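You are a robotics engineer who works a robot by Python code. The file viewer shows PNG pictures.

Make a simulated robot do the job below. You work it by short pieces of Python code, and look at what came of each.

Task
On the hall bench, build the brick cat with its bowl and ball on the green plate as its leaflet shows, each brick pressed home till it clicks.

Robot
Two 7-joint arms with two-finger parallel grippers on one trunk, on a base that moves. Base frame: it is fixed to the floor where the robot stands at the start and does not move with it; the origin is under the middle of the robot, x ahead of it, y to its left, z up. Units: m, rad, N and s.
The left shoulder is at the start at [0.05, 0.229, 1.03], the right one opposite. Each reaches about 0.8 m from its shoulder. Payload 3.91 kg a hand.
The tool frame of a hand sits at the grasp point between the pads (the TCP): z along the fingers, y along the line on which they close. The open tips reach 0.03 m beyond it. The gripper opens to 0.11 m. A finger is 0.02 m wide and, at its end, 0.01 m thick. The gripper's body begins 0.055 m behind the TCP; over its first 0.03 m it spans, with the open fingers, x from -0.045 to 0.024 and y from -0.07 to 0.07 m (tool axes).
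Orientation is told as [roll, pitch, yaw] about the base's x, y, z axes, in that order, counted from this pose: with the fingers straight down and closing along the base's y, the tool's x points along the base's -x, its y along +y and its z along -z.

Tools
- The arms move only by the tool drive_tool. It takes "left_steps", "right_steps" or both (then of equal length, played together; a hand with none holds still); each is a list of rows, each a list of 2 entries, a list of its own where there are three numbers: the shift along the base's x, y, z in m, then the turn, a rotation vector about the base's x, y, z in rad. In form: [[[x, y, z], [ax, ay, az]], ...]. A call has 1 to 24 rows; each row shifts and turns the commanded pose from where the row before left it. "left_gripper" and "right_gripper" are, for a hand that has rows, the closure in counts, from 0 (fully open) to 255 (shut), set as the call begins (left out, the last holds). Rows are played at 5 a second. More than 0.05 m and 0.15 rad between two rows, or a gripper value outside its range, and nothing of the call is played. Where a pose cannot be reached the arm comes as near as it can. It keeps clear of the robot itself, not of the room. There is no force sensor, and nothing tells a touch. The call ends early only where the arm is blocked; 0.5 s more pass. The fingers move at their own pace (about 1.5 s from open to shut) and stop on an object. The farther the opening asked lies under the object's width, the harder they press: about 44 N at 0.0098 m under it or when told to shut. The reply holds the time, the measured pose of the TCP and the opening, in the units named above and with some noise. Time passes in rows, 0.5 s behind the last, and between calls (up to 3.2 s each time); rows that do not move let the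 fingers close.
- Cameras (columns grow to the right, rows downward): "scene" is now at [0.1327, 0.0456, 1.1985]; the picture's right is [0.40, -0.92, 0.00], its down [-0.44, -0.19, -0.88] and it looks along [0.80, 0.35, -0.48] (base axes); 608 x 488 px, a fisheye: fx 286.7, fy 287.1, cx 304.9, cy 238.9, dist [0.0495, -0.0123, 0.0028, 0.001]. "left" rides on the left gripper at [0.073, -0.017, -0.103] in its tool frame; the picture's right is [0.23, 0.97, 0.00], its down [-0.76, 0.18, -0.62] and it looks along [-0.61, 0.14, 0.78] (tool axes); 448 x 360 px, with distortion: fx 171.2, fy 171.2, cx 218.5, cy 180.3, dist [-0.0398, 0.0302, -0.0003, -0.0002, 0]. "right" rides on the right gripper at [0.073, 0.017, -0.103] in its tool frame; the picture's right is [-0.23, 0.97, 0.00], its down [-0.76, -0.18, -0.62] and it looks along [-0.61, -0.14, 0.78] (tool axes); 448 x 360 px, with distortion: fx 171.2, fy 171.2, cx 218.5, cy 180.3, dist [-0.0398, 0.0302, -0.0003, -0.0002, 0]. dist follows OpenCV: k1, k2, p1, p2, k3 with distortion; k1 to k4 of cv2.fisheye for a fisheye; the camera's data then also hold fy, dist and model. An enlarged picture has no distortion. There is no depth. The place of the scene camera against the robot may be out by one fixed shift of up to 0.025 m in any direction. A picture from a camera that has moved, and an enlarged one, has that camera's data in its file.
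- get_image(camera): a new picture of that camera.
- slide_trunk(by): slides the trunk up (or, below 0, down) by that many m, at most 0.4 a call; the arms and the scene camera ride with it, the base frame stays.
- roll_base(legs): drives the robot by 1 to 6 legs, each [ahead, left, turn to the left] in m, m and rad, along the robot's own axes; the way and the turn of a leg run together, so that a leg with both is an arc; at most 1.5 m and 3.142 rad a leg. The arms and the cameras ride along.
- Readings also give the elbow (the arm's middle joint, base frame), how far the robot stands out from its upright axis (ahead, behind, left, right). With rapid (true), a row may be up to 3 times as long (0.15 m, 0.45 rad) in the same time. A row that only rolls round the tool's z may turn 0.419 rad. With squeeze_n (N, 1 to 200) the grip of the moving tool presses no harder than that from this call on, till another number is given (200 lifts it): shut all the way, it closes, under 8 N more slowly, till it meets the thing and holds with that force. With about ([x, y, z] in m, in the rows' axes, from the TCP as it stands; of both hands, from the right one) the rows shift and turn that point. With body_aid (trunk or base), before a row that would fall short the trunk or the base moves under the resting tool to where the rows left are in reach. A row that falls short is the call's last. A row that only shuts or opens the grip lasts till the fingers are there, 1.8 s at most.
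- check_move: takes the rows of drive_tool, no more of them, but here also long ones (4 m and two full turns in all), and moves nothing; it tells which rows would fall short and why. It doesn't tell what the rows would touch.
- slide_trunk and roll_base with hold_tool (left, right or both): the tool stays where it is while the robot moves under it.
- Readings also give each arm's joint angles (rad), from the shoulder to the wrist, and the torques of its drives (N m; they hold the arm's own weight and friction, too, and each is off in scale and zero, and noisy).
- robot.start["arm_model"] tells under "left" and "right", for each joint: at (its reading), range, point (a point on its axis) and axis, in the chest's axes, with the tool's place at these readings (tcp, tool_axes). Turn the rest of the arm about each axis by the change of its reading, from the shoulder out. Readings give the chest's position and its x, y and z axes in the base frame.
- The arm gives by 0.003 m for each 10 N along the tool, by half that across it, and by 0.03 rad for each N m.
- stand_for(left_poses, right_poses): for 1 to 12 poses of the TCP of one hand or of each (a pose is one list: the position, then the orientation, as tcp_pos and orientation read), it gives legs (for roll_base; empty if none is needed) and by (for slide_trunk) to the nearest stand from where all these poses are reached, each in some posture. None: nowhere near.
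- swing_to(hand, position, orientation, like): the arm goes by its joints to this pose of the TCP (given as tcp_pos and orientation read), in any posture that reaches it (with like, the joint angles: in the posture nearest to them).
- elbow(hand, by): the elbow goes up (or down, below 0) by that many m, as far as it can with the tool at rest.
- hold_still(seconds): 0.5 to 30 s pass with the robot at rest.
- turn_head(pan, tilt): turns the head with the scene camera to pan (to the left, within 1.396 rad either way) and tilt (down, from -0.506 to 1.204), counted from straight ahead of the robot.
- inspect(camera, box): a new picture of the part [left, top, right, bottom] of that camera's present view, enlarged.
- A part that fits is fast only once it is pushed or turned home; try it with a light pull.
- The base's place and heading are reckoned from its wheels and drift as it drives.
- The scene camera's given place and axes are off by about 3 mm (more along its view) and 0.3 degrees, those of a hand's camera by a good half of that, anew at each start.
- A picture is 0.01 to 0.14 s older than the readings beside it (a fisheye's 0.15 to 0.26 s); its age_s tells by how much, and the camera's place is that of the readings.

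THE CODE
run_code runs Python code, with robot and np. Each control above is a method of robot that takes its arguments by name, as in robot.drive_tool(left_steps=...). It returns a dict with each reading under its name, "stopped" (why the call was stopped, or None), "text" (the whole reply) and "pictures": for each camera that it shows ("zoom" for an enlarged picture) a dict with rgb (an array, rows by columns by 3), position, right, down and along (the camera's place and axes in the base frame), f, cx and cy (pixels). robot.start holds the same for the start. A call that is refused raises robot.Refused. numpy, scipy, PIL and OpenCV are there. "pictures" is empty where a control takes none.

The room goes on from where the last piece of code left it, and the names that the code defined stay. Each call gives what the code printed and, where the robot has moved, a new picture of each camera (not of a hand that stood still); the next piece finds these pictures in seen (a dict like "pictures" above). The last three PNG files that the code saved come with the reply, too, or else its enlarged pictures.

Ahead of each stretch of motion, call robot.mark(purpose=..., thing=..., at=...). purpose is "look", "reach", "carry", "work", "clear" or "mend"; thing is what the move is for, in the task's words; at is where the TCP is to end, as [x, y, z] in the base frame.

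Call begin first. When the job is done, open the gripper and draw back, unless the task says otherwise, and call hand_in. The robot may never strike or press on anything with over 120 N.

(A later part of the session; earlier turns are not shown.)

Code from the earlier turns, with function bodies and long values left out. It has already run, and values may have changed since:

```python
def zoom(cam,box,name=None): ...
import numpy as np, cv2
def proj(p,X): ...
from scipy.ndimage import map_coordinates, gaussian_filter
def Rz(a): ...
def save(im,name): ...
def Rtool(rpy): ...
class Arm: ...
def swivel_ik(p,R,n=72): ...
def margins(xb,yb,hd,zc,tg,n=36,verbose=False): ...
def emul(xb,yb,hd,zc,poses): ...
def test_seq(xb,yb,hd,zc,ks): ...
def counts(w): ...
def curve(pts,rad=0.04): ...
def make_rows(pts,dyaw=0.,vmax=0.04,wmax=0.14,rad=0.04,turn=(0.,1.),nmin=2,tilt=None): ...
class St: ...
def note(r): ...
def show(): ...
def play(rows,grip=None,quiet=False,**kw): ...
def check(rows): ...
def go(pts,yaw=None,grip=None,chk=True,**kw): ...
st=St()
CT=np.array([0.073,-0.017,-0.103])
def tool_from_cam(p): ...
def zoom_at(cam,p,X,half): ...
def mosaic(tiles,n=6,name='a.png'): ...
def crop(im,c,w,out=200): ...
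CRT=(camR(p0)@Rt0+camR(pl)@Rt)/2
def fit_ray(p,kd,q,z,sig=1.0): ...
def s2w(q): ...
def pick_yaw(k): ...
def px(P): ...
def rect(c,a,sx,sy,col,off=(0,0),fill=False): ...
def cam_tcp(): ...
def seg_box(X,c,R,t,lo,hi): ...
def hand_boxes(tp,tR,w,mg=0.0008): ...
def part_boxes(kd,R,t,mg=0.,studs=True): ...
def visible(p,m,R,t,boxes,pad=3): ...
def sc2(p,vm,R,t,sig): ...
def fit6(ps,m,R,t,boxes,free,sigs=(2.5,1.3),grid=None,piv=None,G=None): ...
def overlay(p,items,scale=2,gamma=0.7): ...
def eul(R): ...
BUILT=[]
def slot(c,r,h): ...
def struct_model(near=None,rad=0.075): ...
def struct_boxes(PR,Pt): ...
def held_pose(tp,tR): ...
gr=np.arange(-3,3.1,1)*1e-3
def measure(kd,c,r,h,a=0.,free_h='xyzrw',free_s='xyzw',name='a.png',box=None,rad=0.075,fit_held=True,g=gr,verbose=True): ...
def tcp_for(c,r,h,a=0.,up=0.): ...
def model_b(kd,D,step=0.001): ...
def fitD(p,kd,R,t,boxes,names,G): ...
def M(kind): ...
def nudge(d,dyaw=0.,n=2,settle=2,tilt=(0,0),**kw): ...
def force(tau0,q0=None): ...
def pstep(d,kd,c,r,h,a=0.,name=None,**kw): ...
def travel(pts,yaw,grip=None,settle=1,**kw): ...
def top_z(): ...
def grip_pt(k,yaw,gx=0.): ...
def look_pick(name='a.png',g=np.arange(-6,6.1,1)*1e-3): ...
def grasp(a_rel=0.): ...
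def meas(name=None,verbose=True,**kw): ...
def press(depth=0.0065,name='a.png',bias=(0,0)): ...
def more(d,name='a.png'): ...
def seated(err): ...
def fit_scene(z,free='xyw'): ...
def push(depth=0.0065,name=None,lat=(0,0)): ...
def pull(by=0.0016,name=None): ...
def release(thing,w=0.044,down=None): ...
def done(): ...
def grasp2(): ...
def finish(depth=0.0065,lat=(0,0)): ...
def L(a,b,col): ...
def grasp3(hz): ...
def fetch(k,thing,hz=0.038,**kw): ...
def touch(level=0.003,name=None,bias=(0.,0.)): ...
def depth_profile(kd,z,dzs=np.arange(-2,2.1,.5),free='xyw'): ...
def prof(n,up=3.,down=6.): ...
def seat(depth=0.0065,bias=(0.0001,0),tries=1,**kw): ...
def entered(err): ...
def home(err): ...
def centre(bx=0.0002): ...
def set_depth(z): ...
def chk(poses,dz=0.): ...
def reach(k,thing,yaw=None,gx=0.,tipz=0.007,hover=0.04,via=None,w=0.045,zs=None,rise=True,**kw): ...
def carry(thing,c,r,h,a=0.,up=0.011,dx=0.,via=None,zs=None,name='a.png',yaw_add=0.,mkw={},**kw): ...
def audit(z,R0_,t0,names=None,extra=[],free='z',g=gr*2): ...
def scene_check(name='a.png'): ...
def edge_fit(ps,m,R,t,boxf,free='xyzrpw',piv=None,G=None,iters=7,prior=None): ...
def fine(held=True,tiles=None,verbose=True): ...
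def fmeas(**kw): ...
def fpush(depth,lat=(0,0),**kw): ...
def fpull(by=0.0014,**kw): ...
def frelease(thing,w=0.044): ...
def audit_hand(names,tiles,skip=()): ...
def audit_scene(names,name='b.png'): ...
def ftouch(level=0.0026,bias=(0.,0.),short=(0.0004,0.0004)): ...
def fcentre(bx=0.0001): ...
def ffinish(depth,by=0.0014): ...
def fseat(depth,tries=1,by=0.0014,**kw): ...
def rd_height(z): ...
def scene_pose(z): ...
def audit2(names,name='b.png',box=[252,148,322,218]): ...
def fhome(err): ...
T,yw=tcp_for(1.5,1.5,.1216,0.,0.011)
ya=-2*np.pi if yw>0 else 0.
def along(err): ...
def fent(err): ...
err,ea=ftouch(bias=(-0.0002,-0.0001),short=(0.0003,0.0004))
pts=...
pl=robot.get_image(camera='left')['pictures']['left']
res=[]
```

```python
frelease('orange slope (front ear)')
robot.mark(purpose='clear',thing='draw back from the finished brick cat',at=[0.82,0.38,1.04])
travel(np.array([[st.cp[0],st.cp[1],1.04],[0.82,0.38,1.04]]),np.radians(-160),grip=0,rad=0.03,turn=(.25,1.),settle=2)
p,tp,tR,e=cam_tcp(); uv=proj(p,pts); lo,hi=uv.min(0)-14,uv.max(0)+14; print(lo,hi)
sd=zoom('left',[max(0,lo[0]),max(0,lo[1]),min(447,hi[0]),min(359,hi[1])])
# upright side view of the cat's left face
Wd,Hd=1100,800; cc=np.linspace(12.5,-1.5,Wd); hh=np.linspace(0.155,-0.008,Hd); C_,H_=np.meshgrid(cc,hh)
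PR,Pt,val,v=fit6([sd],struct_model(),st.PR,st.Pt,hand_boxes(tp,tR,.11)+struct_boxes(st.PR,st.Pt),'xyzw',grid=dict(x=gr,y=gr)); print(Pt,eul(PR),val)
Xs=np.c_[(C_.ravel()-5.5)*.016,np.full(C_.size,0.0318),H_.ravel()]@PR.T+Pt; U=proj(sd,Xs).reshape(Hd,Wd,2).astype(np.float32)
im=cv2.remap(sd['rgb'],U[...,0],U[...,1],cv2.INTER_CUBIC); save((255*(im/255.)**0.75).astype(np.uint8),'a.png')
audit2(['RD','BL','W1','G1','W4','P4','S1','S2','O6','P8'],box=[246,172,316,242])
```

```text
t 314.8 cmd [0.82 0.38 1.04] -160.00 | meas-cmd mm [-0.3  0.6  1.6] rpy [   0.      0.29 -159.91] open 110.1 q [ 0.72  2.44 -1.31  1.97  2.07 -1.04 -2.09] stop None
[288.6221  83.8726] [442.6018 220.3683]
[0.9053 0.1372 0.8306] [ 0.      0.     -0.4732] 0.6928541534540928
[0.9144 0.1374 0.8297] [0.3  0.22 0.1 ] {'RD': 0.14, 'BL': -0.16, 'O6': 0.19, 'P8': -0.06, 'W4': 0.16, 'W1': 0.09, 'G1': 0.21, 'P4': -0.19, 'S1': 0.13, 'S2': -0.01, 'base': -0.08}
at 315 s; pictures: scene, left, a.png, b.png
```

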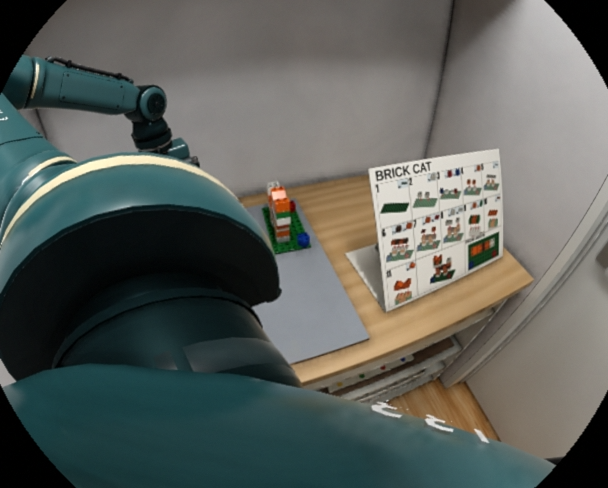

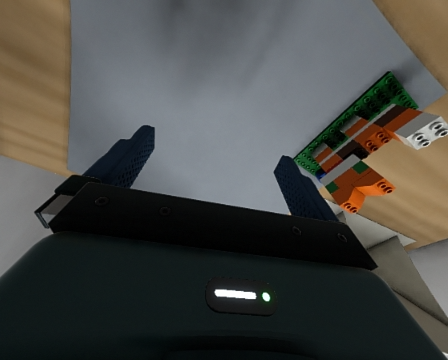

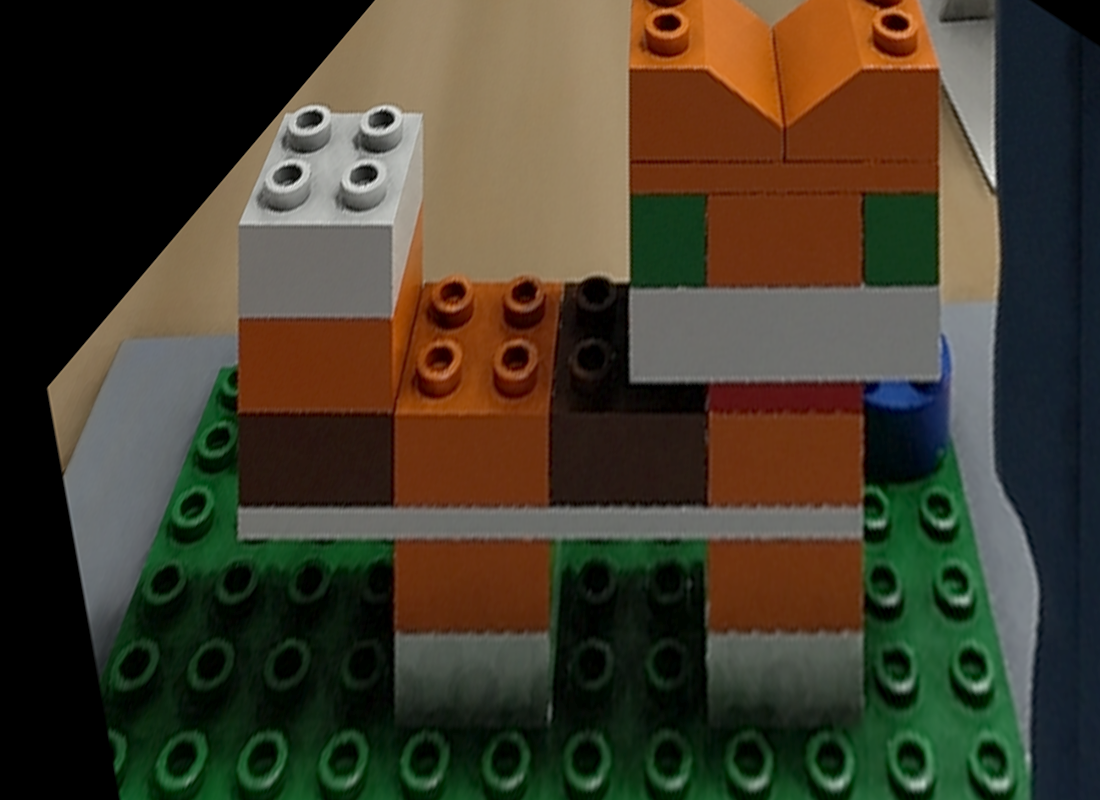

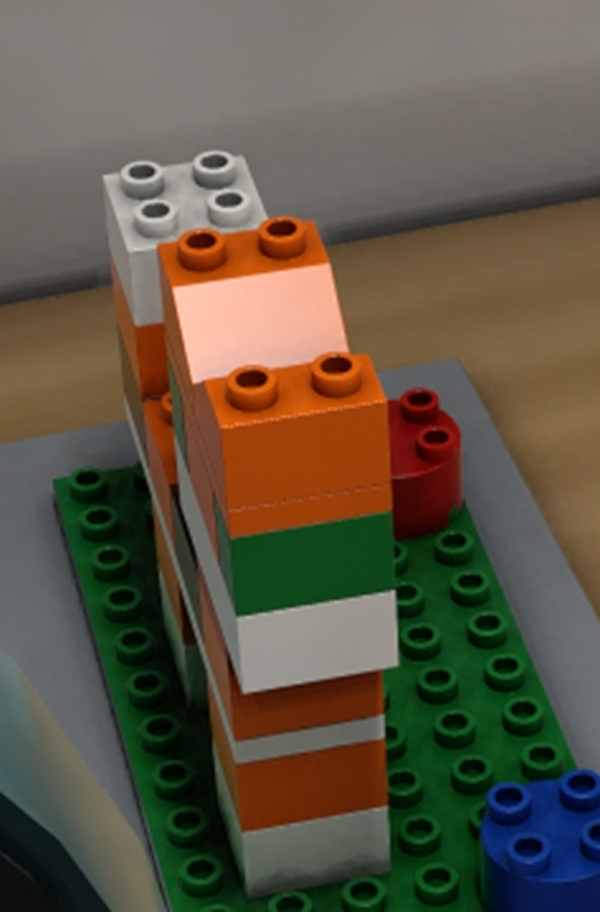

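```python
def rect_view(c0,c1,h0,h1,ppm=16):
    P=np.array([Pt+PR@slot(c,.5,h) for c in (c0,c1) for h in (h0,h1)]); uv=proj(p,P); lo,hi=uv.min(0)-4,uv.max(0)+4
    z=zoom('left',[lo[0],lo[1],min(447,hi[0]),hi[1]]); Wd=int(abs(c1-c0)*16*ppm); Hd=int((h1-h0)*1000*ppm)
    C_,H_=np.meshgrid(np.linspace(c1,c0,Wd),np.linspace(h1,h0,Hd)); Xs=np.c_[(C_.ravel()-5.5)*.016,np.full(C_.size,0.0318),H_.ravel()]@PR.T+Pt
    U=proj(z,Xs).reshape(Hd,Wd,2).astype(np.float32); return cv2.remap(z['rgb'],U[...,0],U[...,1],cv2.INTER_CUBIC),z
im,z1=rect_view(0.3,4.7,0.09,0.145); save((255*(im/255.)**0.75).astype(np.uint8),'a.png')
hs=np.linspace(0.145,0.09,im.shape[0])
for nm_,c in (('rear ear',3.9),('rear ear/face',3.0),('front ear/face',2.0),('front ear',1.1)):
    x=int((4.7-c)/4.4*im.shape[1]); pr=im[:,x-30:x+30,0].astype(float).mean(1); g=np.abs(np.gradient(gaussian_filter(pr,2)))
    def dip(h): 
        i=np.abs(hs-h)<0.0016; base=np.median(pr[np.abs(hs-h-0.003)<0.001]); return round(hs[i][pr[i].argmin()]*1e3,2),round(float(np.clip(1-pr[i]/base,0,1).sum()/16),3)
    i=np.abs(hs-0.1408)<0.0016
    print(nm_,'top edge',round(hs[i][g[i].argmax()]*1e3,2),'ear seam (h, dark mm)',dip(0.1216),'plate seam',dip(0.1152))
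zf=zoom('scene',[258,185,304,231]); c=proj(zf,np.array([0.9144,0.1374,0.8297])+slot(.5,1.5,.12))[0]; save(crop(zf['rgb'],c,90,720),'b.png')
```

```text
rear ear top edge 141.37 ear seam (h, dark mm) (np.float64(122.39), 0.294) plate seam (np.float64(114.18), 2.091)
rear ear/face top edge 141.81 ear seam (h, dark mm) (np.float64(122.45), 0.238) plate seam (np.float64(115.93), 0.104)
front ear/face top edge 139.99 ear seam (h, dark mm) (np.float64(122.45), 0.194) plate seam (np.float64(116.0), 0.096)
front ear top edge 141.43 ear seam (h, dark mm) (np.float64(122.45), 0.109) plate seam (np.float64(114.99), 2.332)
at 315 s; pictures: a.png, b.png
```

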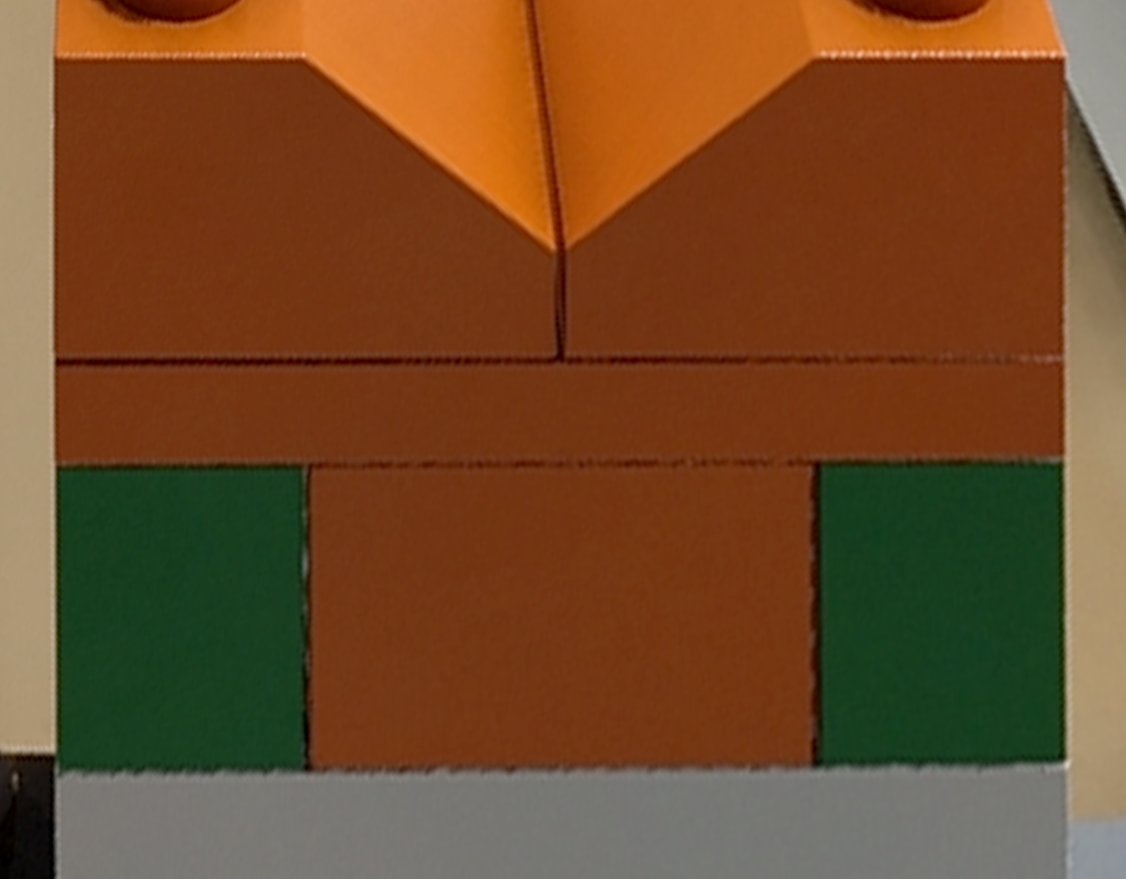

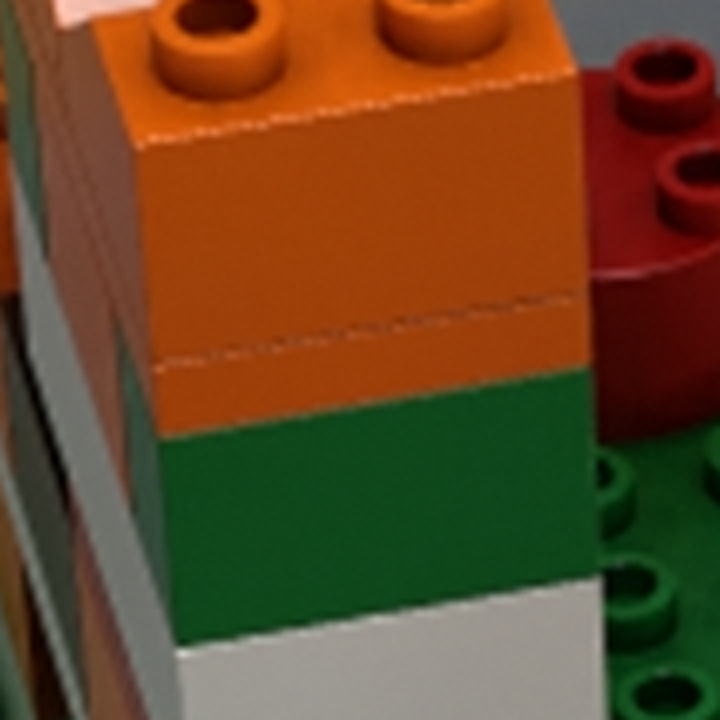

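Request:
hand_in()

```text
Handed in.
```

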